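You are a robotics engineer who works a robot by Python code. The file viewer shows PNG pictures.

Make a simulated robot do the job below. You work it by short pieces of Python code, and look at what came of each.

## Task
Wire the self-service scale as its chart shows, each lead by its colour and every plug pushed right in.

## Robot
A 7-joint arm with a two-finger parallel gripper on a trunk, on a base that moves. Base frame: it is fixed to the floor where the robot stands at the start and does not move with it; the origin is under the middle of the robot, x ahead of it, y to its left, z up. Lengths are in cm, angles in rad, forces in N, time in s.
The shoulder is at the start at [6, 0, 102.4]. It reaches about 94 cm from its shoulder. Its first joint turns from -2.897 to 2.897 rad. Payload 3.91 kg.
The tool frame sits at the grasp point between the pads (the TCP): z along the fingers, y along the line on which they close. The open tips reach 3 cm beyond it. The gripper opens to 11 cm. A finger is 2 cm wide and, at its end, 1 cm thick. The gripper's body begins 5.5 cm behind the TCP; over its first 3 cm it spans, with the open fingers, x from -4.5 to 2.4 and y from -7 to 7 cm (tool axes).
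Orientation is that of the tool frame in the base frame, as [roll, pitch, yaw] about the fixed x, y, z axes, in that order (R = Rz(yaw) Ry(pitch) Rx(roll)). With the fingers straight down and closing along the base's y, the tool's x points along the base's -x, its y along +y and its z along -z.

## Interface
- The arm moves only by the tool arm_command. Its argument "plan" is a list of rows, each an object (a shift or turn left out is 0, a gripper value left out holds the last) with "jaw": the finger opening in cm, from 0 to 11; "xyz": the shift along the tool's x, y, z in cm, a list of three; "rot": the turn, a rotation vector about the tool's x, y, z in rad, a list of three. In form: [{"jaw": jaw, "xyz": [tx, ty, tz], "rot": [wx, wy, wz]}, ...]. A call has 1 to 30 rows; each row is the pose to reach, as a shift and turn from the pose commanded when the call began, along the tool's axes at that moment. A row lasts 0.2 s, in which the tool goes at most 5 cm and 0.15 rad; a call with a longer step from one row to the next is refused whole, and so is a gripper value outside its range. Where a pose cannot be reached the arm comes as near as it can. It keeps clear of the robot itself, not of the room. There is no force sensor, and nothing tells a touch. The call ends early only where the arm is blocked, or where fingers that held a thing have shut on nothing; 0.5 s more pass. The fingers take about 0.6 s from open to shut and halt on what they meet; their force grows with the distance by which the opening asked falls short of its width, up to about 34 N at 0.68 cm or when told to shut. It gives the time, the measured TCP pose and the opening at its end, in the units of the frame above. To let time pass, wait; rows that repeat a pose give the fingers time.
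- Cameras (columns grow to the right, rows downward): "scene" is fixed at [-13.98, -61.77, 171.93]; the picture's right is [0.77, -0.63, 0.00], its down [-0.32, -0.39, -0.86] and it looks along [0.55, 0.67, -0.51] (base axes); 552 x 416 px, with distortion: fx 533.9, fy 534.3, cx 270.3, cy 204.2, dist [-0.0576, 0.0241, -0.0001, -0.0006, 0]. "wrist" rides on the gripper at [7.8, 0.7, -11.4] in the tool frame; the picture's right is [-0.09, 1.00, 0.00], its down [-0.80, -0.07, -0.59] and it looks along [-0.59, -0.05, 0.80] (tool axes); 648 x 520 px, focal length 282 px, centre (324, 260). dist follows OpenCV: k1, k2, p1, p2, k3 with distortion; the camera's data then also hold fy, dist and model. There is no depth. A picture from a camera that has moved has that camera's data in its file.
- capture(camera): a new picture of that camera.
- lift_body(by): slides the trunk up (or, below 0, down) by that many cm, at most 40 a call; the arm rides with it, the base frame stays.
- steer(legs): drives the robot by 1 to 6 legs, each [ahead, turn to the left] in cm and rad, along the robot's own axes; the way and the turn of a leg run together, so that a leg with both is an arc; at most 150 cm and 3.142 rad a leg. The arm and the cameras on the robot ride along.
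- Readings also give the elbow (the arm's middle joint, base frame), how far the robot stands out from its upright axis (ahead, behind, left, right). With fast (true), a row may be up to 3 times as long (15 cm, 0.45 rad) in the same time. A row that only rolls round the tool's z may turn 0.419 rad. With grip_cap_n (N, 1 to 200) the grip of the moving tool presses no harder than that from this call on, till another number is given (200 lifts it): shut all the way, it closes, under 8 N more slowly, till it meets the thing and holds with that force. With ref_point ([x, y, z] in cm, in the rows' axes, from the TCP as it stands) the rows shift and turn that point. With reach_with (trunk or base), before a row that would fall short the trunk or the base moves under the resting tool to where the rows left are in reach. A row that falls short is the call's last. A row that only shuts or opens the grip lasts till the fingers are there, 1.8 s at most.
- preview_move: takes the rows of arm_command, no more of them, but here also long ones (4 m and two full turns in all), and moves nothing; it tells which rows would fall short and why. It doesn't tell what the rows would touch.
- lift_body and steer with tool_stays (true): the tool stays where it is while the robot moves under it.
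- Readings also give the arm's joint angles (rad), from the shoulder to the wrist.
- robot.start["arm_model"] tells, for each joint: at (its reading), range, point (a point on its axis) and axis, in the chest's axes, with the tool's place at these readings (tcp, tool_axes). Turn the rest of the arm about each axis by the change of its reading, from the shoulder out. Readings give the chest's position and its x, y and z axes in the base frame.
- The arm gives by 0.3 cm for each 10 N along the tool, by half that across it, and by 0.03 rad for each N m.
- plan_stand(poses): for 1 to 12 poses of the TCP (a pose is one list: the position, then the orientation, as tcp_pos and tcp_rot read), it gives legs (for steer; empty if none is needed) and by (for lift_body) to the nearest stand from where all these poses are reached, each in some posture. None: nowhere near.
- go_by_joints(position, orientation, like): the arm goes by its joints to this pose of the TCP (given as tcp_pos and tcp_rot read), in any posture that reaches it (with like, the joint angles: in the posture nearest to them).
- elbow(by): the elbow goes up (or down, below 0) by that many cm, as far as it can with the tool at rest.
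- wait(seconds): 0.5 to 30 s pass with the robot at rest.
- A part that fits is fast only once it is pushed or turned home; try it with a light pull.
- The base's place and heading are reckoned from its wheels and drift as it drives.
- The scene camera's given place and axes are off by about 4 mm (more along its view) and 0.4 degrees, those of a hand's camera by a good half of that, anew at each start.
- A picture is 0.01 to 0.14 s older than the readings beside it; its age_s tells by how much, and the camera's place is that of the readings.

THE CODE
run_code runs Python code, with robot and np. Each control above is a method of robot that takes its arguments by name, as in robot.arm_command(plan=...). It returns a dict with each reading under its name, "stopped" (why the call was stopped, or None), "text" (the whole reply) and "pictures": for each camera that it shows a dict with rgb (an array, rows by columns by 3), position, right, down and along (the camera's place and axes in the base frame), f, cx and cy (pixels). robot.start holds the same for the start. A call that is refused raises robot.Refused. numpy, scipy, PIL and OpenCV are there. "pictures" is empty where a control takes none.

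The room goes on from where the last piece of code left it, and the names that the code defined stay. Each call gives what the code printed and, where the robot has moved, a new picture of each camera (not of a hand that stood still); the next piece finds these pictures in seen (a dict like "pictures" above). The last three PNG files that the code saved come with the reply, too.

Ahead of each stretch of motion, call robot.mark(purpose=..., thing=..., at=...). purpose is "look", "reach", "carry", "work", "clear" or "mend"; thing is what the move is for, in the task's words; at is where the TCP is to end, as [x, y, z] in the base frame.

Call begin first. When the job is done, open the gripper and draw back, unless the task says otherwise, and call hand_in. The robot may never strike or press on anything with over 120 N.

Request:
begin()

```text
The code runs in /workdir/runs/start0.
time_s: 0.0
tcp_pos: [26.25, 31.83, 126.72]
tcp_rot: [3.141, 0.002, 3.142]
finger_gap: 11.01
joint angles: [-0.979, -0.017, 0.026, 1.497, 0.0, 1.662, 1.005]
elbow: [7.77, 2.66, 140.36]
trunk travel left (down, up): [-46.9, 14.1]
robot x, y, heading: [-0.09, -0.31, 0.0]
stands out: [31.5, 25.0, 38.8, 25.8]
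chest position: [0.12, 0.01, 102.3]
chest axes: [[1.0, 0.0, 0.0], [0.0, 1.0, -0.0002], [0.0, 0.0002, 1.0]]
at 0 s; pictures: scene, wrist
```

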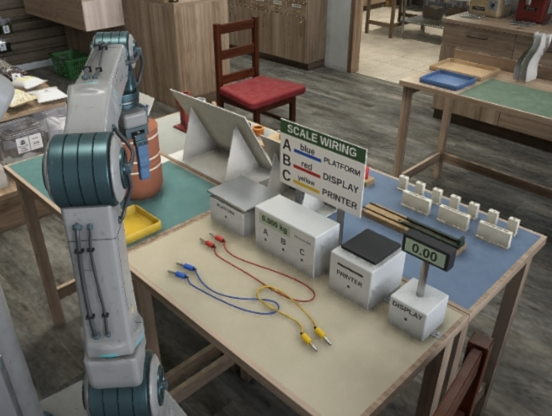

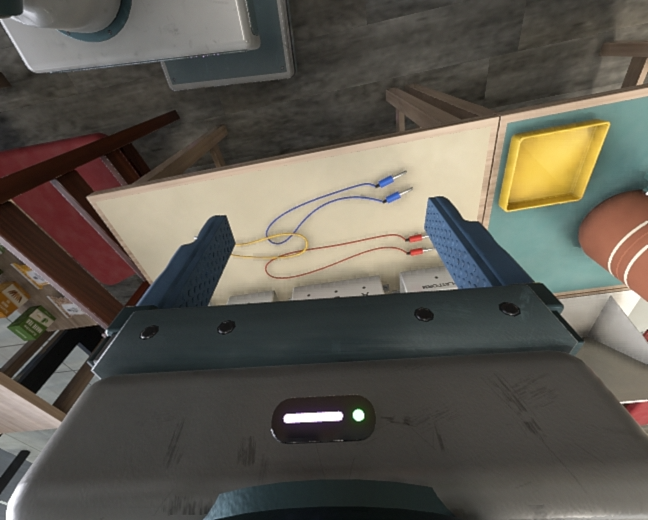

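```python
from PIL import Image
import cv2
print(robot.start.keys())
for k,v in robot.start.items():
    if k!='pictures': print(k,v)
for c,p in robot.start['pictures'].items():
    print(c,{k:v for k,v in p.items() if k!='rgb'})
def crop(rgb,box,s,name):
    im=Image.fromarray(np.asarray(rgb).astype(np.uint8)).crop(box)
    im=im.resize((im.width*s,im.height*s),Image.BICUBIC); im.save(name); return im
S0=robot.start['pictures']['scene']; W0=robot.start['pictures']['wrist']
crop(S0['rgb'],(190,110,470,350),4,'a.png')
crop(S0['rgb'],(155,220,345,360),6,'b.png')
crop(W0['rgb'],(180,150,480,310),4,'c.png')
```

```text
dict_keys(['stopped', 'text', 'time_s', 'tcp_pos', 'tcp_rot', 'finger_gap', 'joint angles', 'elbow', 'trunk travel left (down, up)', 'robot x, y, heading', 'stands out', 'chest position', 'chest axes', 'pictures', 'arm_model'])
stopped None
text time_s: 0.0
tcp_pos: [26.25, 31.83, 126.72]
tcp_rot: [3.141, 0.002, 3.142]
finger_gap: 11.01
joint angles: [-0.979, -0.017, 0.026, 1.497, 0.0, 1.662, 1.005]
elbow: [7.77, 2.66, 140.36]
trunk travel left (down, up): [-46.9, 14.1]
robot x, y, heading: [-0.09, -0.31, 0.0]
stands out: [31.5, 25.0, 38.8, 25.8]
chest position: [0.12, 0.01, 102.3]
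chest axes: [[1.0, 0.0, 0.0], [0.0, 1.0, -0.0002], [0.0, 0.0002, 1.0]]
time_s 0.0
tcp_pos [26.25, 31.83, 126.72]
tcp_rot [3.141, 0.002, 3.142]
finger_gap 11.01
joint angles [-0.979, -0.017, 0.026, 1.497, 0.0, 1.662, 1.005]
elbow [7.77, 2.66, 140.36]
trunk travel left (down, up) [-46.9, 14.1]
robot x, y, heading [-0.09, -0.31, 0.0]
stands out [31.5, 25.0, 38.8, 25.8]
chest position [0.12, 0.01, 102.3]
chest axes [[1.0, 0.0, 0.0], [0.0, 1.0, -0.0002], [0.0, 0.0002, 1.0]]
arm_model {'at': [-0.97878, -0.01745, 0.02635, 1.49714, 0.00035, 1.66173, 1.00496], 'range': [[-2.86234, 2.86234], [-1.46608, 2.05949], [-2.56563, 2.56563], [0.03491, 2.56563], [-2.86234, 2.86234], [-2.00713, 2.00713], [-3.00197, 3.00197]], 'point': [[6.0, -0.01, -15.99], [6.0, -0.02, 0.01], [5.89, -0.18, 11.4], [7.66, 2.62, 38.07], [13.45, 11.75, 42.85], [26.15, 31.76, 45.02], [26.15, 31.76, 38.02]], 'axis': [[0.0, 0.0002, -1.0], [-0.8298, 0.558, 0.0001], [-0.0097, -0.0146, 0.9998], [-0.8442, 0.536, -0.0004], [0.5337, 0.8408, 0.091], [-0.8443, 0.5359, -0.0001], [0.0002, 0.0002, -1.0]], 'slides': [False, False, False, False, False, False, False], 'tcp': [26.15, 31.76, 24.52], 'tool_axes': [[-1.0, -0.0003, -0.0002], [-0.0003, 1.0, 0.0002], [0.0002, 0.0002, -1.0]]}
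scene {'position': array([-13.98, -61.77, 171.93]), 'right': array([ 0.774 , -0.6332,  0.    ]), 'down': array([-0.3221, -0.3937, -0.8609]), 'along': array([ 0.5452,  0.6663, -0.5087]), 'f': 533.9, 'cx': 270.3, 'cy': 204.2, 'fy': 534.3, 'dist': array([-0.0576,  0.0241, -0.0001, -0.0006,  0.    ]), 'model': 'radial', 'age_s': 0.077}
wrist {'position': array([ 18.31,  32.58, 138.29]), 'right': array([0.0874, 0.9961, 0.0012]), 'down': array([ 0.8005, -0.0709,  0.5952]), 'along': array([ 0.5929, -0.0511, -0.8036]), 'f': 281.5, 'cx': 324.0, 'cy': 260.0, 'age_s': 0.079}
at 0 s; pictures: a.png, b.png, c.png
```

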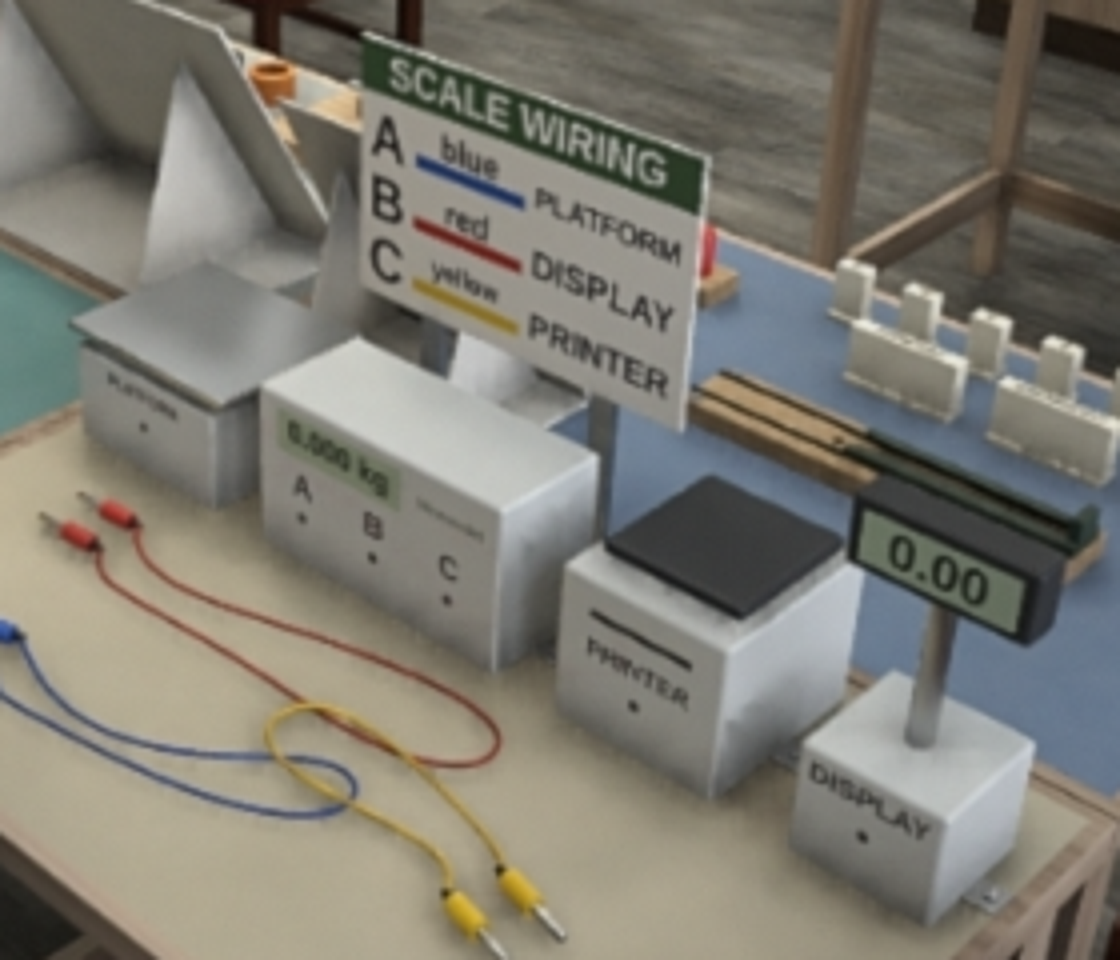

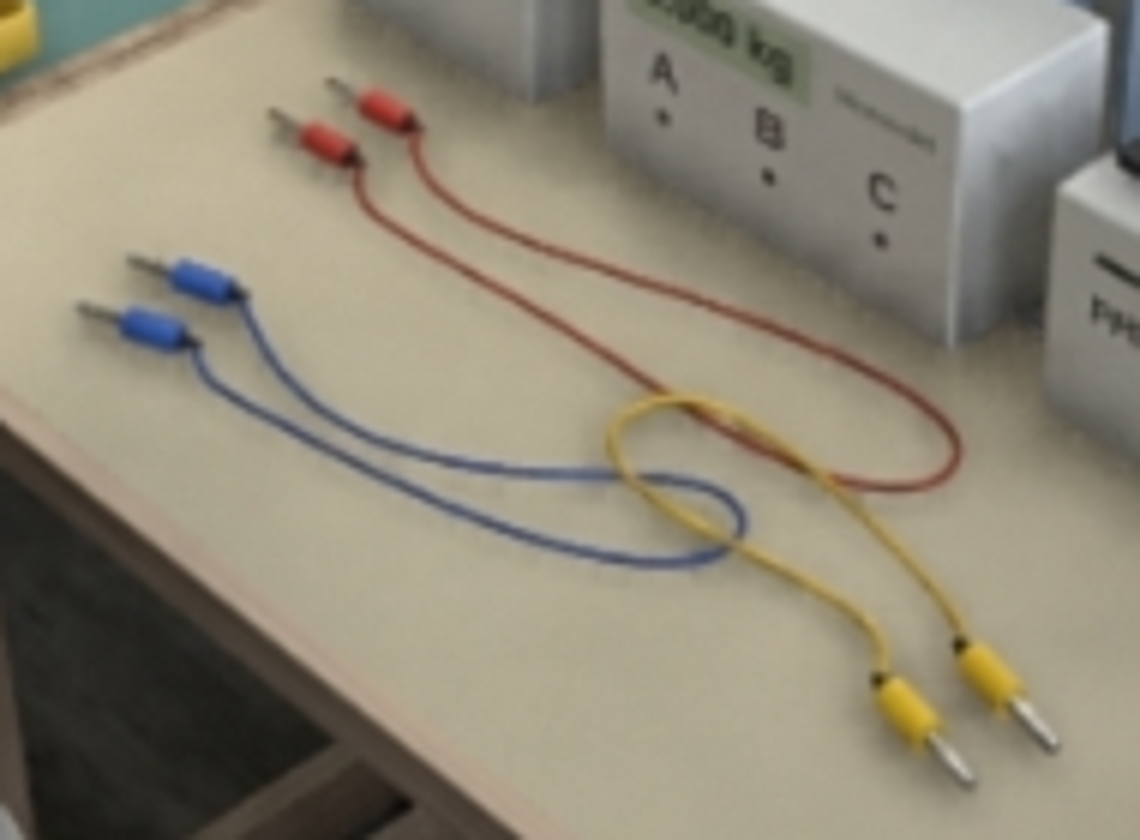

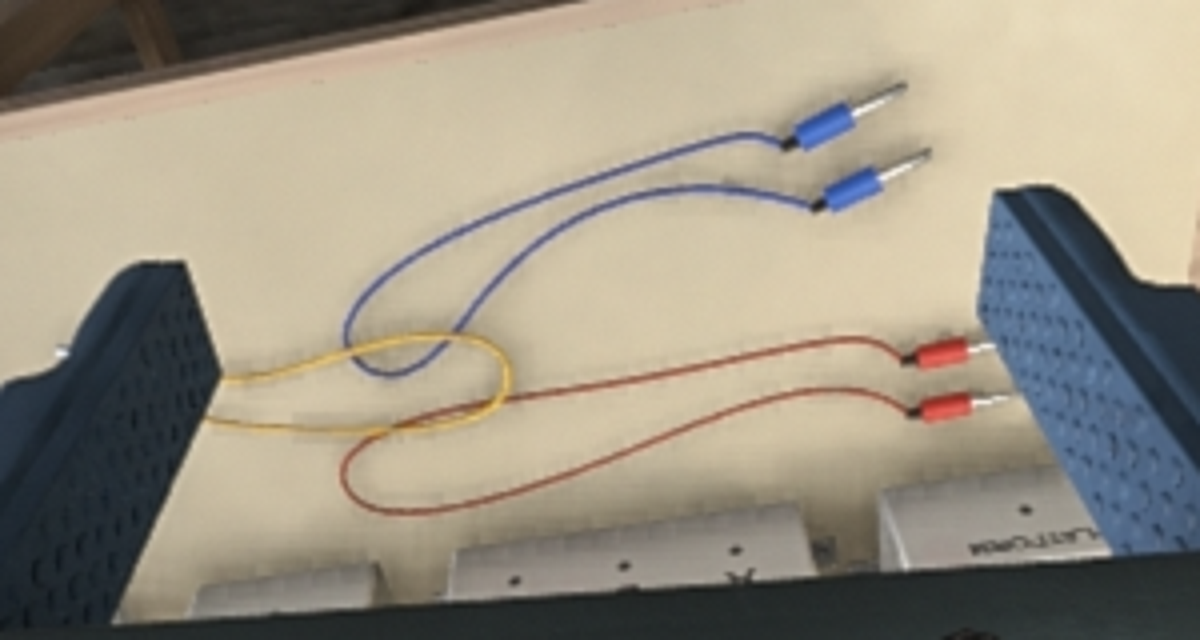

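```python
from scipy.spatial.transform import Rotation as Rot
np.set_printoptions(precision=3,suppress=True)
def camR(c):
    M=np.array([c['right'],c['down'],c['along']],float).T
    U,_,Vt=np.linalg.svd(M); return U@Vt
def ray(c,uv):
    K=np.array([[c['f'],0,c['cx']],[0,c.get('fy',c['f']),c['cy']],[0,0,1]])
    d=np.array(c.get('dist',np.zeros(5)),float)
    p=cv2.undistortPoints(np.array([[uv]],float),K,d)[0,0]
    v=camR(c)@np.array([p[0],p[1],1]); return np.array(c['position'],float),v/np.linalg.norm(v)
def proj(c,P):
    K=np.array([[c['f'],0,c['cx']],[0,c.get('fy',c['f']),c['cy']],[0,0,1]])
    d=np.array(c.get('dist',np.zeros(5)),float)
    q=(np.atleast_2d(np.array(P,float))-c['position'])@camR(c)
    return cv2.projectPoints(q,np.zeros(3),np.zeros(3),K,d)[0].reshape(-1,2).squeeze()
def tri(obs):
    A=np.zeros((3,3));b=np.zeros(3)
    for c,uv in obs:
        o,v=ray(c,uv);M=np.eye(3)-np.outer(v,v);A+=M;b+=M@o
    P=np.linalg.solve(A,b)
    return P,[np.round(proj(c,P)-uv,2) for c,uv in obs]
def onz(c,uv,z):
    o,v=ray(c,uv);return o+v*(z-o[2])/v[2]
a=lambda x,y:(190+x/4-.5,110+y/4-.5)
b=lambda x,y:(155+x/6-.5,220+y/6-.5)
c_=lambda x,y:(180+x/4-.5,150+y/4-.5)
pts={'A':(b(663,117),c_(736,550)),'B':(b(769,177),c_(624,566)),'C':(b(881,240),c_(515,581)),'PL':(a(144,428),c_(1025,510)),
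'b1':(b(153,329),c_(824,125)),'b2':(b(201,281),c_(852,189)),'r1':(b(326,143),c_(942,352)),'r2':(b(384,108),c_(946,406)),
'b1tip':(b(80,308),c_(906,86)),'b2tip':(b(130,260),c_(931,152)),'b1rear':(b(193,343),c_(787,144)),'b2rear':(b(239,294),c_(818,207)),
'r1rear':(b(356,159),c_(907,359)),'r2rear':(b(414,124),c_(912,412)),'r2tip':(b(330,80),c_(1015,396)),
'boxcorner':(b(952,345),c_(452,550)),'boxcornerL':(b(605,148),c_(800,503)),'plcorner':(b(533,100),c_(880,492))}
for k,(s,w) in pts.items():
    print(k,*tri([(S0,s),(W0,w)]))
r=robot.capture(camera='scene');print(np.abs(r['pictures']['scene']['rgb'].astype(int)-S0['rgb']).mean(), r['text'])
```

```text
A [66.398 38.404 84.85 ] [array([ 1.08, -1.55]), array([-0.17, -2.17])]
B [67.052 31.272 84.936] [array([ 1.11, -1.62]), array([-0.16, -2.17])]
C [67.72  24.198 84.987] [array([ 1.08, -1.62]), array([-0.13, -2.07])]
PL [65.01  56.29  84.455] [array([ 1.05, -1.43]), array([-0.2 , -2.22])]
b1 [40.644 43.594 81.208] [array([ 1.2 , -0.74]), array([ 0.31, -1.88])]
b2 [44.256 45.215 81.318] [array([ 1.27, -0.88]), array([ 0.28, -2.02])]
r1 [55.101 51.073 81.304] [array([ 1.09, -1.04]), array([ 0.09, -1.89])]
r2 [58.969 51.658 81.446] [array([ 0.99, -1.06]), array([ 0.01, -1.79])]
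b1tip [39.215 47.867 80.52 ] [array([ 1.18, -0.65]), array([ 0.4 , -1.85])]
b2tip [42.846 49.44  80.693] [array([ 1.14, -0.72]), array([ 0.34, -1.82])]
b1rear [41.581 41.71  81.083] [array([ 1.13, -0.73]), array([ 0.26, -1.76])]
b2rear [45.217 43.459 81.154] [array([ 1.27, -0.93]), array([ 0.24, -2.03])]
r1rear [55.505 49.073 81.221] [array([ 1.01, -0.99]), array([ 0.07, -1.75])]
r2rear [59.377 49.667 81.319] [array([ 0.9 , -0.98]), array([ 0.  , -1.62])]
r2tip [58.572 55.812 81.266] [array([ 1.26, -1.32]), array([ 0.03, -2.29])]
boxcorner [68.094 19.729 81.339] [array([ 0.88, -1.24]), array([-0.07, -1.54])]
boxcornerL [66.512 43.127 80.475] [array([ 1.23, -1.62]), array([-0.14, -2.3 ])]
plcorner [65.781 48.228 80.921] [array([ 1.03, -1.34]), array([-0.12, -1.97])]
0.7999567423820141 taken
at 0 s; pictures: none, as the robot has not moved
```

```python
zt=80.6
for k,uv in {'y1':b(910,712),'y1tip':b(972,782),'y1rear':b(878,680),'y2':b(991,676),'y2tip':b(1055,747),'y2rear':b(960,645)}.items():
    print(k,onz(S0,uv,81.3))
def onplane(c,uv,P,n):
    o,v=ray(c,uv);return o+v*np.dot(np.array(P)-o,n)/np.dot(v,n)
n0=np.array([0.9957,0.093,0])
for nm,bot,others in [('main',a(497,670),[a(500,512),a(262,385),a(447,601)]),('printer',a(712,797),[a(727,645),a(566,565),a(633,707)]),('display',a(928,925),[a(940,822),a(805,745),a(862,837)]),('platform',a(218,507),[a(218,408),a(72,322),a(144,428)])]:
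    P=onz(S0,bot,zt);print(nm,P,[onplane(S0,u,P,n0) for u in others])
print('table',[onz(S0,u,zt) for u in [(128,250),(245,362),(468,313),(395,385)]])
crop(S0['rgb'],(100,80,190,200),8,'a.png')
crop(W0['rgb'],(110,180,560,350),3,'b.png')
```

```text
y1 [50.526  3.756 81.3  ]
y1tip [49.843 -0.487 81.3  ]
y1rear [50.737  5.86  81.3  ]
y2 [54.349  3.174 81.3  ]
y2tip [53.584 -1.2   81.3  ]
y2rear [54.601  5.233 81.3  ]
main [68.325 20.049 80.6  ] [array([68.282, 20.507, 93.411]), array([66.168, 43.138, 93.449]), array([67.881, 24.805, 83.932])]
printer [70.01   1.976 80.6  ] [array([69.984,  2.258, 92.536]), array([68.81 , 14.823, 92.065]), array([69.389,  8.631, 84.024])]
display [ 71.432 -13.774  80.6  ] [array([ 71.382, -13.236,  88.336]), array([70.517, -3.979, 88.483]), array([70.953, -8.64 , 84.188])]
platform [65.509 48.067 80.6  ] [array([65.541, 47.731, 89.59 ]), array([63.948, 64.784, 90.101]), array([64.723, 56.488, 83.949])]
table [array([34.653, 63.888, 80.6  ]), array([35.343,  7.491, 80.6  ]), array([ 88.363, -15.38 ,  80.6  ]), array([ 56.289, -18.268,  80.6  ])]
at 0 s; pictures: a.png, b.png
```

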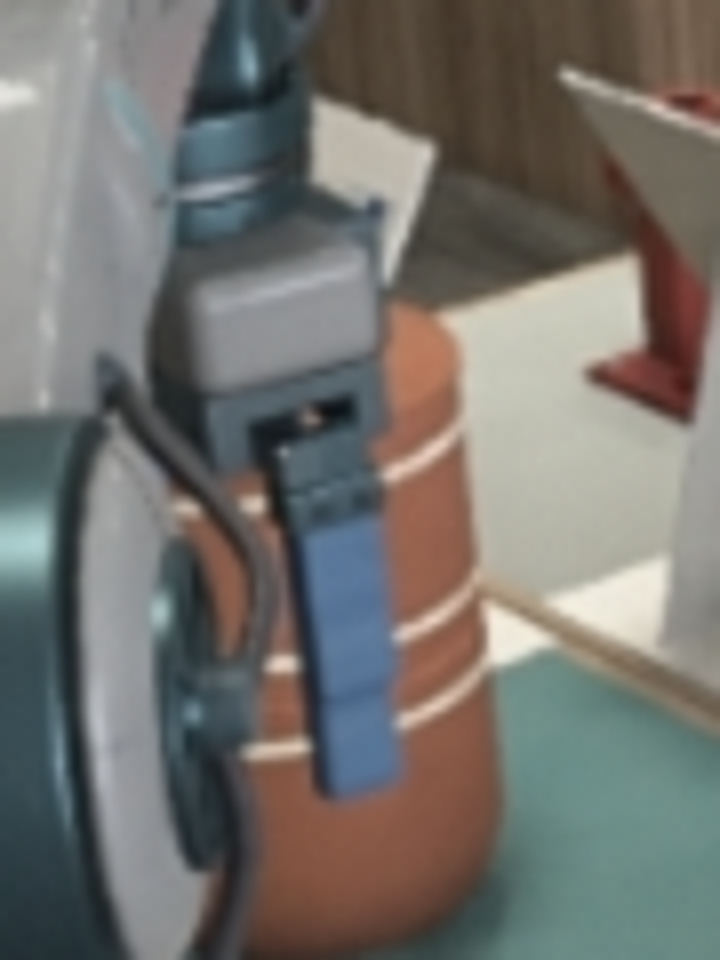

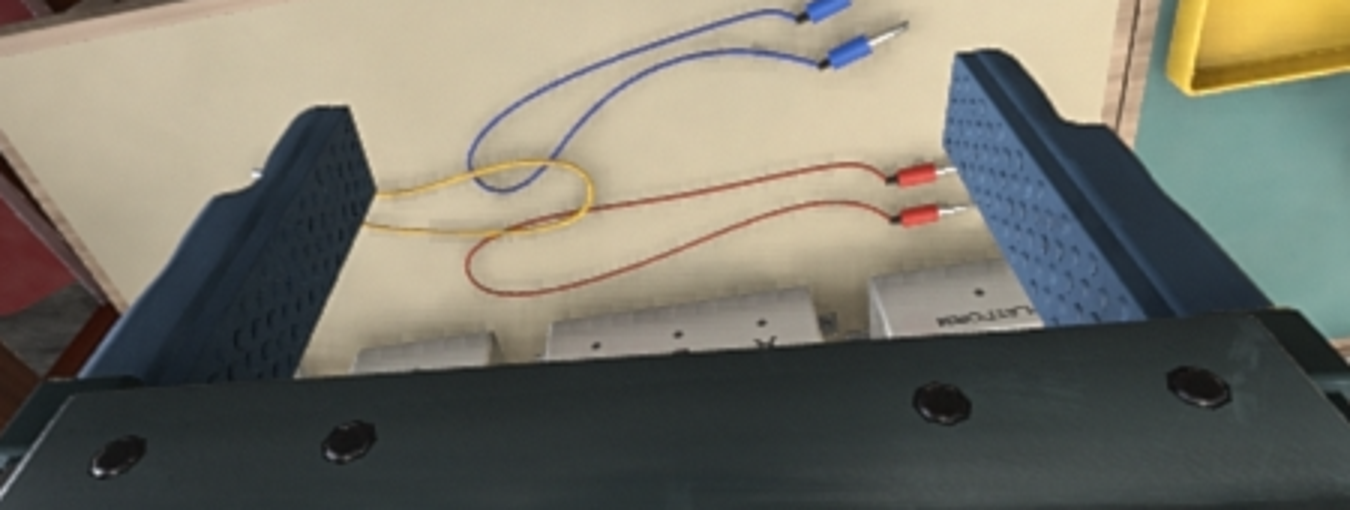

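```python
from scipy.spatial.transform import Slerp, RotationSpline
from scipy.interpolate import CubicSpline, PchipInterpolator
TH=np.radians(30)
def Rtool(yaw,th=TH):
    d=np.array([np.cos(yaw),np.sin(yaw),0]);up=np.array([0,0,1.])
    z=np.sin(th)*d-np.cos(th)*up; x=-np.cos(th)*d-np.sin(th)*up
    return np.array([x,np.cross(z,x),z]).T
CMD=[np.array([26.15,31.76,126.92]),Rtool(0,0)]
def rows_for(poses,jaws=None):
    p0,R0=CMD;rows=[]
    for i,(p,R) in enumerate(poses):
        r={'xyz':[float(v) for v in R0.T@(np.array(p)-p0)],'rot':[float(v) for v in Rot.from_matrix(R0.T@R).as_rotvec()]}
        if jaws is not None and jaws[i] is not None: r['jaw']=float(jaws[i])
        rows.append(r)
    return rows
G=np.array([0.1,0,2.8])
def tcp_for(c,yaw,g=G):
    R=Rtool(yaw);return np.array(c)-R@g,R
yb=np.radians(5.3)
seq=[([54.3,3.2,81.3],-99),([66.4,24.5,84.2],5.3),([50.5,3.8,81.3],-99),([68,8.5,84.2],5.3),([59,51.6,81.3],100),([69.5,-8.8,84.2],5.3),([55.1,51,81.3],100),([65.6,31.2,84.2],5.3),([44.3,45.2,81.3],111),([65,38.3,84.2],5.3),([40.6,43.6,81.3],111),([63.5,56.2,84.2],5.3)]
P=[tcp_for(c,np.radians(y)) for c,y in seq]
print(robot.preview_move(plan=rows_for(P[:6]))['text'])
print(robot.preview_move(plan=rows_for(P[6:]))['text'])
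print(robot.plan_stand(poses=[list(map(float,p))+list(map(float,Rot.from_matrix(R).as_euler('xyz'))) for p,R in P])['text'])
```

```text
every row is in reach
every row is in reach
legs: [[0.0, 0.785], [10.61, 0.0], [0.0, -0.785]]
by: 0.0
at 0 s; pictures: scene, wrist
```

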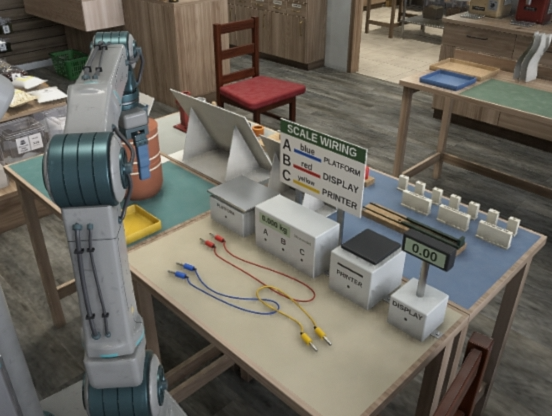

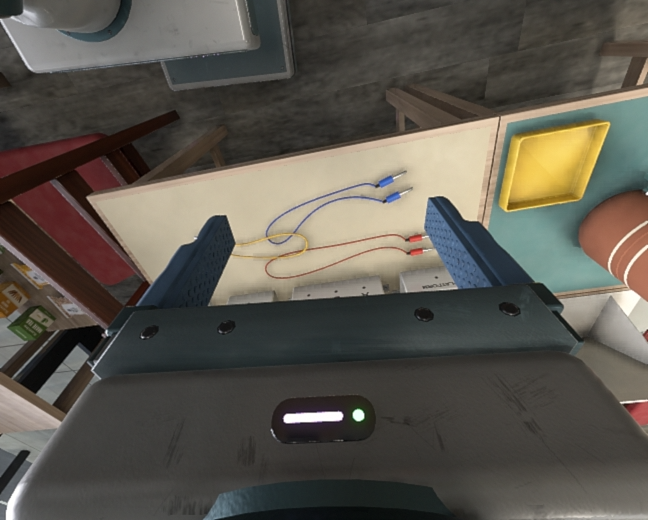

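```python
LOG=[]
def path(wps,vmax=4.0,wmax=0.13,minrows=2,ramp=2.0):
    """smooth path from CMD through waypoints [(p,R),...]"""
    W=[(CMD[0],CMD[1])]+[(np.array(p,float),R) for p,R in wps]
    t=[0]
    for (p,R),(q,Q) in zip(W[:-1],W[1:]):
        t.append(t[-1]+max(np.linalg.norm(q-p)/vmax,Rot.from_matrix(R.T@Q).magnitude()/wmax,1e-3))
    t=np.array(t)
    Pi=PchipInterpolator(t,np.array([p for p,R in W]))
    # orientation as yaw, roll about the plug, lean
    E=np.unwrap(np.array([Rot.from_matrix(R@Rtool(0,0).T).as_euler('ZXY') for p,R in W]),axis=0)
    Ei=PchipInterpolator(t,E)
    s=np.linspace(0,t[-1],600);PP=Pi(s);RR=Rot.from_euler('ZXY',Ei(s))
    dl=np.maximum(np.linalg.norm(np.diff(PP,axis=0),axis=1)/vmax,(RR[:-1].inv()*RR[1:]).magnitude()/wmax)+1e-9
    L=np.concatenate([[0],np.cumsum(dl)])
    n=minrows
    while True:
        k=np.arange(n)+0.75
        v=np.minimum(1,np.minimum(k,k[::-1])/ramp)
        if v.sum()>=L[-1]:break
        n+=1
    u=np.cumsum(v)/v.sum()*L[-1]
    ss=np.interp(u,L,s)
    return [(Pi(x),Rot.from_euler('ZXY',Ei(x)).as_matrix()@Rtool(0,0)) for x in ss]
def run(poses,jaws=None,**kw):
    r=robot.arm_command(plan=rows_for(poses,jaws),**kw)
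    CMD[0],CMD[1]=np.array(poses[-1][0],float),poses[-1][1]
    Rm=Rot.from_euler('xyz',r['tcp_rot']).as_matrix()
    print('rows',len(poses),'stopped',r['stopped'],'t',r['time_s'],'cmd',CMD[0],'meas-cmd',np.array(r['tcp_pos'])-CMD[0],'rot err',Rot.from_matrix(Rm@CMD[1].T).as_rotvec(),'gap',r['finger_gap'])
    print('  joints',r['joint angles'],'elbow',r['elbow'],'chest',r['chest position'])
    if 'wrist' in r['pictures']:
        w=r['pictures']['wrist']
        print('  cam in cmd tool',CMD[1].T@(w['position']-CMD[0]),'in meas tool',Rm.T@(w['position']-r['tcp_pos']),'rot',Rot.from_matrix(CMD[1].T@camR(w)).as_rotvec(),Rot.from_matrix(Rm.T@camR(w)).as_rotvec(),'age',w['age_s'])
    LOG.append(dict(r=r,cmd=(CMD[0].copy(),CMD[1].copy())))
    return r
def mark(purpose,thing,p): robot.mark(purpose=purpose,thing=thing,at=[round(float(v),1) for v in p])
JAW=[11.0]
def go(wps,jaw=None,vmax=4.0,wmax=0.13,minrows=2,**kw):
    ps=path(wps,vmax,wmax,minrows)
    jaws=None
    if jaw is not None:
        jaws=[jaw]*len(ps);JAW[0]=jaw
    return run(ps,jaws,**kw)
pg,Rg=tcp_for([54.3,3.2,81.3],np.radians(-99))
mark('reach','yellow lead, first plug',pg)
r=go([([44,17,102],Rtool(np.radians(-35),np.radians(20)))],jaw=8)
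```

```text
rows 11 stopped None t 2.7 cmd [ 44.  17. 102.] meas-cmd [0.07 0.03 0.  ] rot err [-0.003  0.001 -0.003] gap 8.01
  joints [-0.723, 0.131, -0.159, 2.1, -0.417, 0.824, 1.45] elbow [12.83, 5.21, 139.75] chest [0.11, 0.0, 102.3]
at 3 s; pictures: scene, wrist
```

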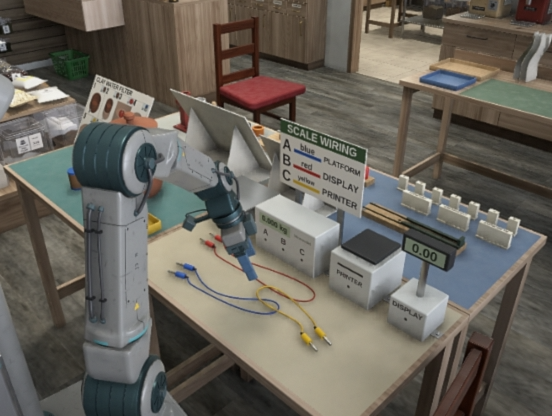

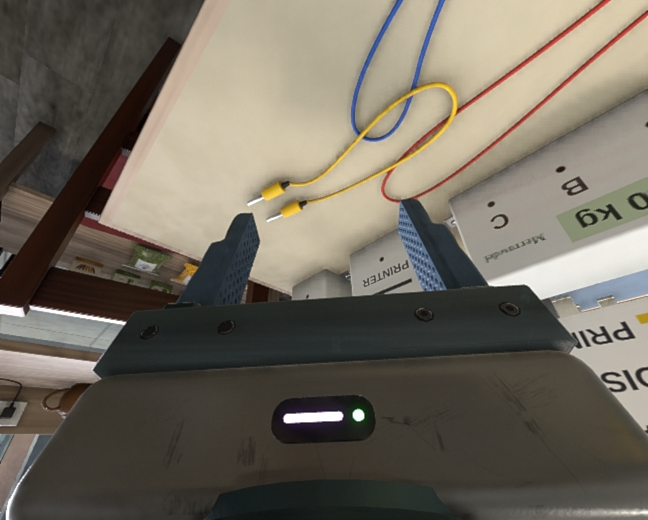

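```python
V=[dict(w=W0,s=S0,r=robot.start,cmd=(np.array([26.15,31.76,126.92]),Rtool(0,0)))]
def snap(show=True):
    w=robot.capture(camera='wrist')['pictures']['wrist'];s=robot.capture(camera='scene')['pictures']['scene']
    acc=w['rgb'].astype(float)
    for i in range(2): acc+=robot.capture(camera='wrist')['pictures']['wrist']['rgb']
    w=dict(w);w['rgb']=(acc/3).round().astype(np.uint8)
    r=LOG[-1]['r'];V.append(dict(w=w,s=s,r=r,cmd=(CMD[0].copy(),CMD[1].copy())))
    if show: info(V[-1])
    return w
def info(v):
    w=v['w'];p,R=v['cmd'];r=v['r'];Rm=Rot.from_euler('xyz',r['tcp_rot']).as_matrix()
    print('view',[i for i,x in enumerate(V) if x is v],'cam in cmd tool',R.T@(w['position']-p),'in meas tool',Rm.T@(w['position']-r['tcp_pos']),'rot',Rot.from_matrix(R.T@camR(w)).as_rotvec(),Rot.from_matrix(Rm.T@camR(w)).as_rotvec())
info(V[0]);W1=snap()
def gcrop(rgb,box,s,name,step=10,marks=()):
    from PIL import ImageDraw
    im=crop(rgb,box,s,name);d=ImageDraw.Draw(im)
    for x in range((box[0]//step+1)*step,box[2],step):
        X=(x-box[0]+.5)*s;d.line([(X,0),(X,8)],fill=(255,0,255));d.text((X+2,8),str(x),fill=(255,0,255))
    for y in range((box[1]//step+1)*step,box[3],step):
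        Y=(y-box[1]+.5)*s;d.line([(0,Y),(8,Y)],fill=(255,0,255));d.text((10,Y-5),str(y),fill=(255,0,255))
    for u,v in marks:
        X=(u-box[0]+.5)*s;Y=(v-box[1]+.5)*s;d.ellipse([X-1.5,Y-1.5,X+1.5,Y+1.5],fill=(0,255,0))
    im.save(name)
gcrop(W1['rgb'],(235,165,325,235),12,'a.png')
gcrop(W1['rgb'],(340,140,600,300),4,'b.png',20)
def dark(c,uv,rad=6):
    g=c['rgb'].astype(float).mean(2);u,v=int(round(uv[0])),int(round(uv[1]))
    for it in range(2):
        p=g[v-rad:v+rad+1,u-rad:u+rad+1];bg=np.median(np.concatenate([p[0],p[-1],p[:,0],p[:,-1]]))
        w=np.clip(bg-p-0.25*(bg-p.min()),0,None)
        yy,xx=np.mgrid[v-rad:v+rad+1,u-rad:u+rad+1]
        cu,cv=(w*xx).sum()/w.sum(),(w*yy).sum()/w.sum();u,v=int(round(cu)),int(round(cv))
    return np.array([cu,cv])
for k,uv in {'B':(561,169),'C':(491,204)}.items():
    u1=dark(W1,uv,7);u0=dark(W0,pts[k][1],3);us=dark(S0,pts[k][0],3)
    print(k,u1,u0,us,tri([(W0,u0),(W1,u1)]),tri([(S0,us),(W1,u1)]))
```

```text
view [0] cam in cmd tool [  7.84   0.82 -11.37] in meas tool [  7.917   0.76  -11.585] rot [-0.483 -0.526  1.597] [-0.481 -0.525  1.597]
view [1] cam in cmd tool [  7.738   0.8   -11.287] in meas tool [  7.766   0.686 -11.31 ] rot [-0.479 -0.528  1.597] [-0.481 -0.525  1.597]
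B [560.194 168.941] [335.617 291.073] [282.559 249.031] (array([66.831, 31.303, 86.045]), [array([-0.06,  0.08]), array([ 0.11, -0.24])]) (array([66.699, 31.151, 85.376]), [array([ 0.56, -2.28]), array([-4.78, -4.3 ])])
C [490.78  203.796] [308.255 294.787] [301.273 259.647] (array([67.432, 24.299, 86.102]), [array([-0.07,  0.06]), array([ 0.12, -0.17])]) (array([67.467, 24.125, 85.316]), [array([ 0.67, -2.26]), array([-3.62, -3.97])])
at 3 s; pictures: a.png, b.png
```

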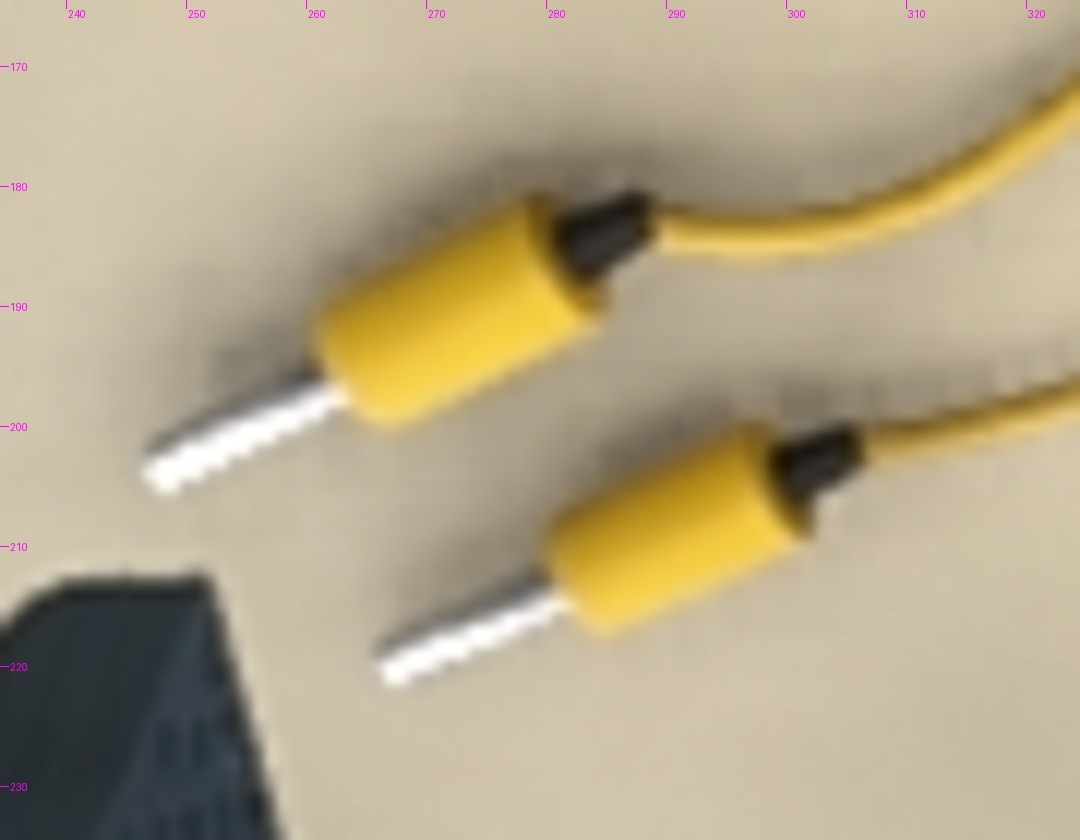

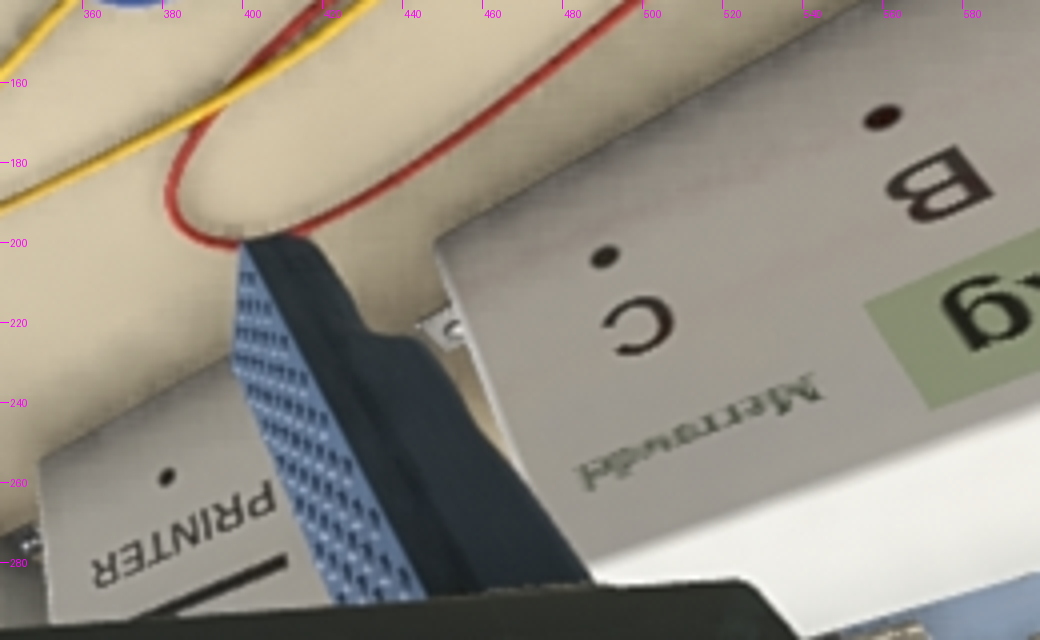

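```python
from scipy.optimize import least_squares
OBS={}  # name -> {view:(uv,sigma)}; view 'S' or index
def ob(name,view,uv,sg=0.5): OBS.setdefault(name,{})[view]=(np.array(uv,float),sg)
for k,(s,w) in pts.items():
    if k in('A','B','C','PL'): ob(k,'S',dark(S0,s,3),.25);ob(k,0,dark(W0,w,3),.25)
    elif 'corner' in k: ob(k,'S',s,1);ob(k,0,w,1)
    else: ob(k,'S',s,.5);ob(k,0,w,.5)
ob('B',1,dark(W1,(561,169),7),.25);ob('C',1,dark(W1,(491,204),7),.25)
ob('PR',1,dark(W1,(381,259),5),.25);ob('PR','S',dark(S0,a(633,707),3),.25)
f1=lambda x,y:(235+x/12-.5,165+y/12-.5)
ob('y1',1,f1(462,312));ob('y1tip',1,f1(155,470));ob('y1rear',1,f1(645,218))
ob('y2',1,f1(678,530));ob('y2tip',1,f1(385,665));ob('y2rear',1,f1(855,451))
for k,uv in {'y1':b(910,712),'y1tip':b(970,780),'y1rear':b(876,678),'y2':b(991,676),'y2tip':b(1053,745),'y2rear':b(958,643)}.items(): ob(k,'S',uv)
ob('boxcorner',1,(340+436/4-.5,140+241/4-.5),.7)
ob('prcorner',1,(340+39/4-.5,140+461/4-.5),.7);ob('prcorner','S',a(712,797),1)
def adj(c,dp,dr):
    R=camR(c);c=dict(c);c['position']=np.array(c['position'])+R@dp;R=R@Rot.from_rotvec(dr).as_matrix()
    c['right'],c['down'],c['along']=R.T;return c
CAL={}
def ba(verbose=True,sp=0.04,sr=0.001):
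    names=[k for k,o in OBS.items() if len(o)>=2]
    views=sorted({v for k in names for v in OBS[k] if v!='S'})
    raw=lambda v:S0 if v=='S' else V[v]['w']
    X0=[tri([(raw(v),uv) for v,(uv,_) in OBS[k].items()])[0] for k in names]
    nv=len(views)
    def cams(x):
        C={'S':adj(S0,x[0:3],x[3:6])}
        for i,v in enumerate(views):
            e=x[12+6*i:18+6*i];C[v]=adj(V[v]['w'],x[6:9]+e[:3],x[9:12]+e[3:])
        return C
    def res(x):
        C=cams(x);X=x[12+6*nv:].reshape(-1,3)
        out=[x[0:3]/np.array([.4,.4,.7]),x[3:6]/.007,x[6:9]/np.array([.23,.23,.4]),x[9:12]/.004,(x[12:12+6*nv].reshape(-1,6)/np.array([sp]*3+[sr]*3)).ravel()]
        for v,c in C.items():
            idx=[i for i,k in enumerate(names) if v in OBS[k]]
            uv=np.array([OBS[names[i]][v][0] for i in idx]);sg=np.array([OBS[names[i]][v][1] for i in idx])
            out.append(((np.atleast_2d(proj(c,X[idx]))-uv)/sg[:,None]).ravel())
        return np.concatenate(out)
    x0=np.concatenate([np.zeros(12+6*nv),np.ravel(X0)])
    s=least_squares(res,x0,x_scale='jac');x=s.x
    sd=np.sqrt(np.diag(np.linalg.inv(s.jac.T@s.jac)))
    X=x[12+6*nv:].reshape(-1,3);SD=sd[12+6*nv:].reshape(-1,3)
    CAL.update(x=x[:12],C=cams(x),X=dict(zip(names,X)))
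    if verbose:
        print('chi2',2*s.cost,'dof',len(s.fun)-len(x));print('scene',x[:6],'wrist',x[6:9],x[9:12]*1000,'sd',sd[6:9],sd[9:12]*1000)
        for k,p,e in zip(names,X,SD):
            if not k.startswith('_'): print(k,p,e,{v:round(float(np.linalg.norm(proj(CAL['C'][v],p)-uv)),1) for v,(uv,_) in OBS[k].items()})
def wc(i):
    i=i%len(V)
    return CAL['C'][i] if i in CAL['C'] else adj(V[i]['w'],CAL['x'][6:9],CAL['x'][9:12])
ba()
```

```text
chi2 9.20414734935483 dof 32
scene [ 0.082 -0.196 -0.049  0.007  0.001 -0.002] wrist [-0.069 -0.038  0.009] [-0.963  0.073  0.753] sd [0.204 0.213 0.267] [2.817 3.349 3.317]
A [66.171 38.24  86.01 ] [0.425 0.313 0.419] {'S': 0.1, 0: 0.1}
B [66.844 31.237 86.029] [0.42  0.293 0.388] {'S': 0.1, 0: 0.1, 1: 0.0}
C [67.56  24.223 85.991] [0.402 0.285 0.367] {'S': 0.1, 0: 0.0, 1: 0.0}
PL [64.54  55.788 85.927] [0.461 0.397 0.493] {'S': 0.0, 0: 0.0}
b1 [40.456 43.195 82.759] [0.335 0.313 0.495] {'S': 0.0, 0: 0.0}
b2 [44.011 44.78  82.884] [0.355 0.327 0.503] {'S': 0.1, 0: 0.1}
r1 [54.681 50.539 82.884] [0.43  0.381 0.536] {'S': 0.1, 0: 0.1}
r2 [58.522 51.144 82.981] [0.456 0.393 0.539] {'S': 0.3, 0: 0.2}
b1tip [39.004 47.323 82.202] [0.337 0.333 0.521] {'S': 0.1, 0: 0.1}
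b2tip [42.56  48.86  82.388] [0.357 0.348 0.529] {'S': 0.0, 0: 0.0}
b1rear [41.395 41.371 82.583] [0.336 0.307 0.487] {'S': 0.1, 0: 0.1}
b2rear [44.982 43.081 82.671] [0.357 0.321 0.495] {'S': 0.1, 0: 0.1}
r1rear [55.105 48.602 82.751] [0.427 0.369 0.525] {'S': 0.3, 0: 0.2}
r2rear [58.949 49.212 82.809] [0.453 0.381 0.529] {'S': 0.5, 0: 0.4}
r2tip [58.09  55.167 82.91 ] [0.467 0.424 0.565] {'S': 0.2, 0: 0.2}
boxcorner [68.071 19.973 82.086] [0.499 0.302 0.468] {'S': 0.9, 0: 0.8, 1: 0.3}
boxcornerL [66.186 42.875 81.797] [0.62  0.455 0.672] {'S': 0.2, 0: 0.2}
plcorner [65.382 47.863 82.321] [0.637 0.492 0.703] {'S': 0.1, 0: 0.1}
PR [69.026  8.193 86.05 ] [0.354 0.31  0.324] {1: 0.0, 'S': 0.0}
y1 [50.69   3.716 82.725] [0.258 0.313 0.329] {1: 0.1, 'S': 0.1}
y1tip [49.94  -0.463 82.831] [0.25  0.324 0.32 ] {1: 0.1, 'S': 0.1}
y1rear [51.091  6.034 82.646] [0.263 0.306 0.336] {1: 0.1, 'S': 0.3}
y2 [54.461  3.118 82.768] [0.279 0.317 0.331] {1: 0.1, 'S': 0.1}
y2tip [53.752 -1.099 82.761] [0.27  0.329 0.322] {1: 0.0, 'S': 0.0}
y2rear [54.92   5.411 82.672] [0.284 0.311 0.337] {1: 0.1, 'S': 0.2}
prcorner [69.905  1.924 81.986] [0.423 0.361 0.39 ] {1: 0.3, 'S': 1.0}
at 3 s; pictures: none, as the robot has not moved
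```

```python
yaw=np.radians(-100)
pg,Rg=tcp_for([54.48,3.15,82.7],yaw)
mark('reach','yellow lead, first plug',pg)
r=go([(pg-Rg[:,2]*4.0,Rg)],jaw=3.2)
w=snap()
gcrop(w['rgb'],(230,150,400,290),7,'a.png')
```

```text
rows 11 stopped None t 5.5 cmd [55.055  6.413 88.639] meas-cmd [-0.215  0.107  0.021] rot err [-0.004  0.002 -0.001] gap 3.2
  joints [-0.614, 0.723, -0.415, 1.716, -0.243, 0.995, 2.168] elbow [29.32, 14.66, 128.41] chest [0.12, 0.01, 102.33]
view [2] cam in cmd tool [  7.784   0.61  -11.32 ] in meas tool [  7.687   0.82  -11.303] rot [-0.485 -0.53   1.598] [-0.483 -0.526  1.599]
at 5 s; pictures: scene, wrist, a.png
```

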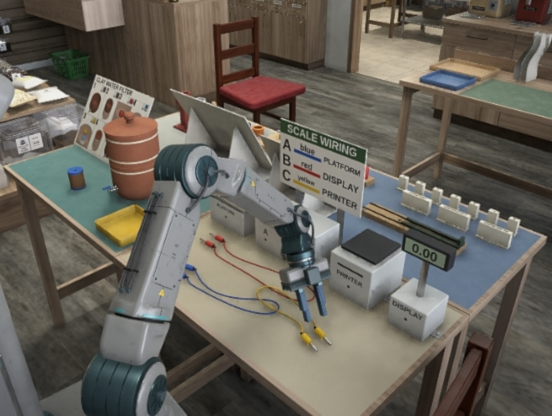

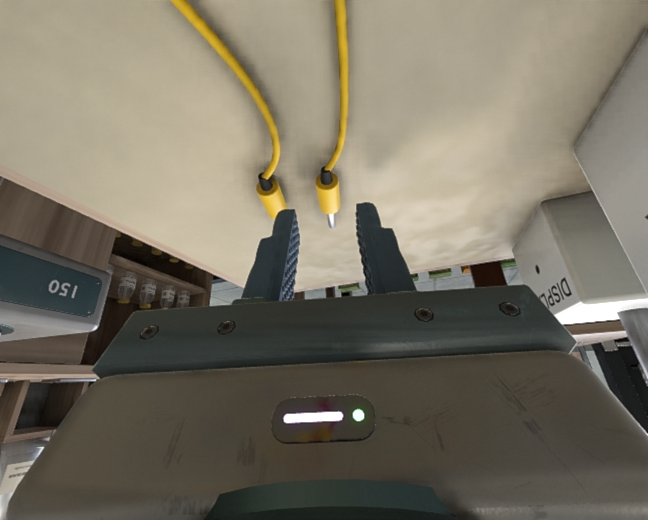

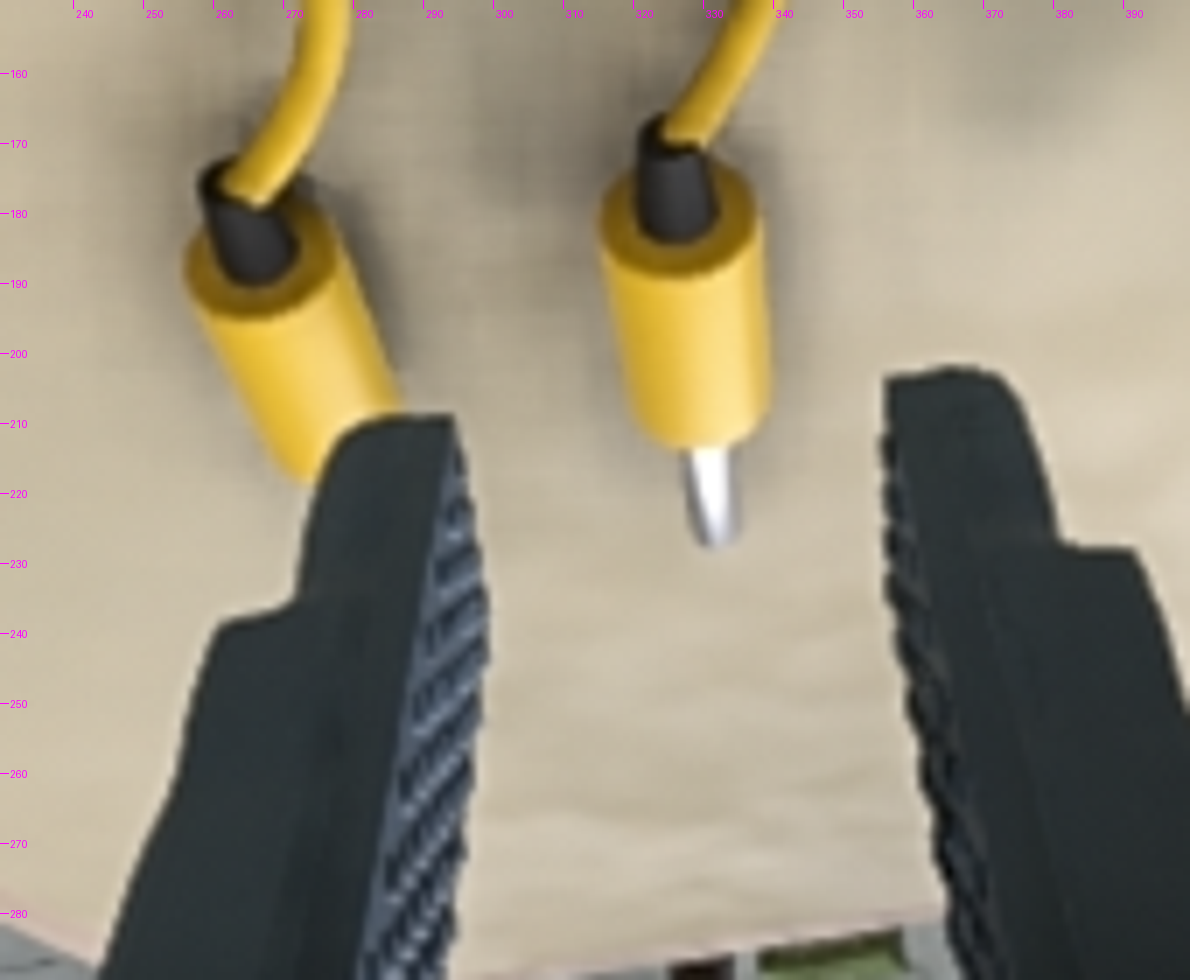

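```python
MR=Rot.from_rotvec([-0.4817,-0.5255,1.5977]).as_matrix();MP=np.array([7.79,0.74,-11.36])
print(MR.T)
def toolcam(cal=True):
    c=dict(position=MP,right=MR[:,0],down=MR[:,1],along=MR[:,2],f=281.5,cx=324.,cy=260.)
    return adj(c,CAL['x'][6:9],CAL['x'][9:12]) if cal else c
f2=lambda x,y:(230+x/7-.5,150+y/7-.5)
ob('y2tip',2,f2(717,533));ob('y2rear',2,f2(671,139));ob('y1rear',2,f2(231,182))
ob('y2back',2,f2(680,213));ob('y1back',2,f2(261,256))
ob('y2back',1,f1(783,477));ob('y1back',1,f1(568,252))
ob('DI',2,dark(w,(537,270),6),.25);ob('DI','S',dark(S0,a(862,837),3),.25)
ob('prcorner',2,(572.5,147),1)
ba()
mk={}
for i,g in enumerate([11,8,3.2]):
    mk[i]=proj(toolcam(),[[sx,sy*g/2,3] for sy in(-1,1) for sx in (1,-1)]);print(g,mk[i].ravel(),proj(toolcam(False),[[sx,sy*g/2,3] for sy in(-1,1) for sx in (1,-1)]).ravel())
gcrop(V[0]['w']['rgb'],(200,180,460,260),5,'a.png',marks=mk[0])
gcrop(V[1]['w']['rgb'],(220,180,430,260),6,'b.png',marks=mk[1])
gcrop(V[2]['w']['rgb'],(490,120,648,320),5,'c.png')
```

```text
[[-0.088  0.996 -0.001]
 [-0.801 -0.072 -0.594]
 [-0.592 -0.052  0.804]]
chi2 12.898673663877457 dof 43
scene [ 0.061 -0.203  0.072  0.006  0.001 -0.002] wrist [-0.193 -0.026  0.105] [ 0.047 -1.335  0.188] sd [0.128 0.208 0.179] [2.453 3.049 3.114]
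A [66.04  38.012 85.995] [0.234 0.227 0.319] {'S': 0.1, 0: 0.1}
B [66.711 31.022 86.022] [0.225 0.203 0.292] {'S': 0.1, 0: 0.1, 1: 0.0}
C [67.428 24.029 85.982] [0.209 0.17  0.281] {'S': 0.0, 0: 0.0, 1: 0.0}
PL [64.409 55.512 85.9  ] [0.282 0.322 0.387] {'S': 0.0, 0: 0.0}
b1 [40.392 42.964 82.748] [0.217 0.232 0.391] {'S': 0.1, 0: 0.1}
b2 [43.938 44.544 82.872] [0.231 0.247 0.401] {'S': 0.2, 0: 0.1}
r1 [54.579 50.282 82.868] [0.29  0.309 0.437] {'S': 0.1, 0: 0.1}
r2 [58.408 50.883 82.964] [0.31  0.321 0.442] {'S': 0.3, 0: 0.2}
b1tip [38.944 47.085 82.187] [0.222 0.255 0.416] {'S': 0.1, 0: 0.1}
b2tip [42.491 48.616 82.372] [0.238 0.272 0.425] {'S': 0.0, 0: 0.0}
b1rear [41.328 41.143 82.574] [0.215 0.224 0.383] {'S': 0.1, 0: 0.0}
b2rear [44.906 42.848 82.662] [0.23  0.24  0.393] {'S': 0.1, 0: 0.1}
r1rear [55.001 48.349 82.737] [0.285 0.296 0.427] {'S': 0.3, 0: 0.2}
r2rear [58.834 48.955 82.794] [0.304 0.308 0.432] {'S': 0.4, 0: 0.4}
r2tip [57.978 54.896 82.89 ] [0.324 0.355 0.468] {'S': 0.2, 0: 0.2}
boxcorner [67.936 19.788 82.083] [0.367 0.176 0.399] {'S': 0.9, 0: 0.9, 1: 0.3}
boxcornerL [66.051 42.63  81.786] [0.5   0.397 0.602] {'S': 0.2, 0: 0.2}
plcorner [65.248 47.605 82.306] [0.521 0.436 0.633] {'S': 0.1, 0: 0.1}
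PR [68.893  8.041 86.039] [0.181 0.139 0.268] {1: 0.0, 'S': 0.1}
y1 [50.6    3.579 82.735] [0.137 0.133 0.272] {1: 0.1, 'S': 0.1}
y1tip [49.85  -0.591 82.844] [0.132 0.14  0.267] {1: 0.1, 'S': 0.1}
y1rear [50.978  5.917 82.669] [0.116 0.106 0.249] {1: 0.3, 'S': 0.3, 2: 0.1}
y2 [54.362  2.98  82.777] [0.151 0.136 0.274] {1: 0.1, 'S': 0.2}
y2tip [53.687 -1.248 82.748] [0.12  0.128 0.251] {1: 0.1, 'S': 0.2, 2: 0.1}
y2rear [54.81   5.285 82.67 ] [0.12  0.119 0.255] {1: 0.3, 'S': 0.2, 2: 0.1}
prcorner [69.659  1.806 81.944] [0.207 0.203 0.296] {1: 0.2, 'S': 1.4, 2: 0.5}
y2back [54.643  4.33  82.665] [0.12 0.13 0.26] {2: 0.1, 1: 0.3}
y1back [50.805  4.956 82.695] [0.116 0.11  0.251] {2: 0.1, 1: 0.2}
DI [70.506 -8.994 86.097] [0.177 0.159 0.256] {2: 0.0, 'S': 0.1}
11 [227.607 213.392 237.288 243.206 426.656 196.991 422.319 229.059] [224.423 213.19  234.24  242.848 422.003 196.985 417.995 228.835]
8 [253.873 211.228 261.762 241.335 398.612 199.302 396.31  231.048] [250.523 211.05  258.568 240.993 394.194 199.266 392.189 230.803]
3.2 [296.461 207.719 301.406 238.304 354.347 202.949 355.217 234.19 ] [292.822 207.58  297.961 237.989 350.283 202.868 351.403 233.914]
at 5 s; pictures: a.png, b.png, c.png
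```

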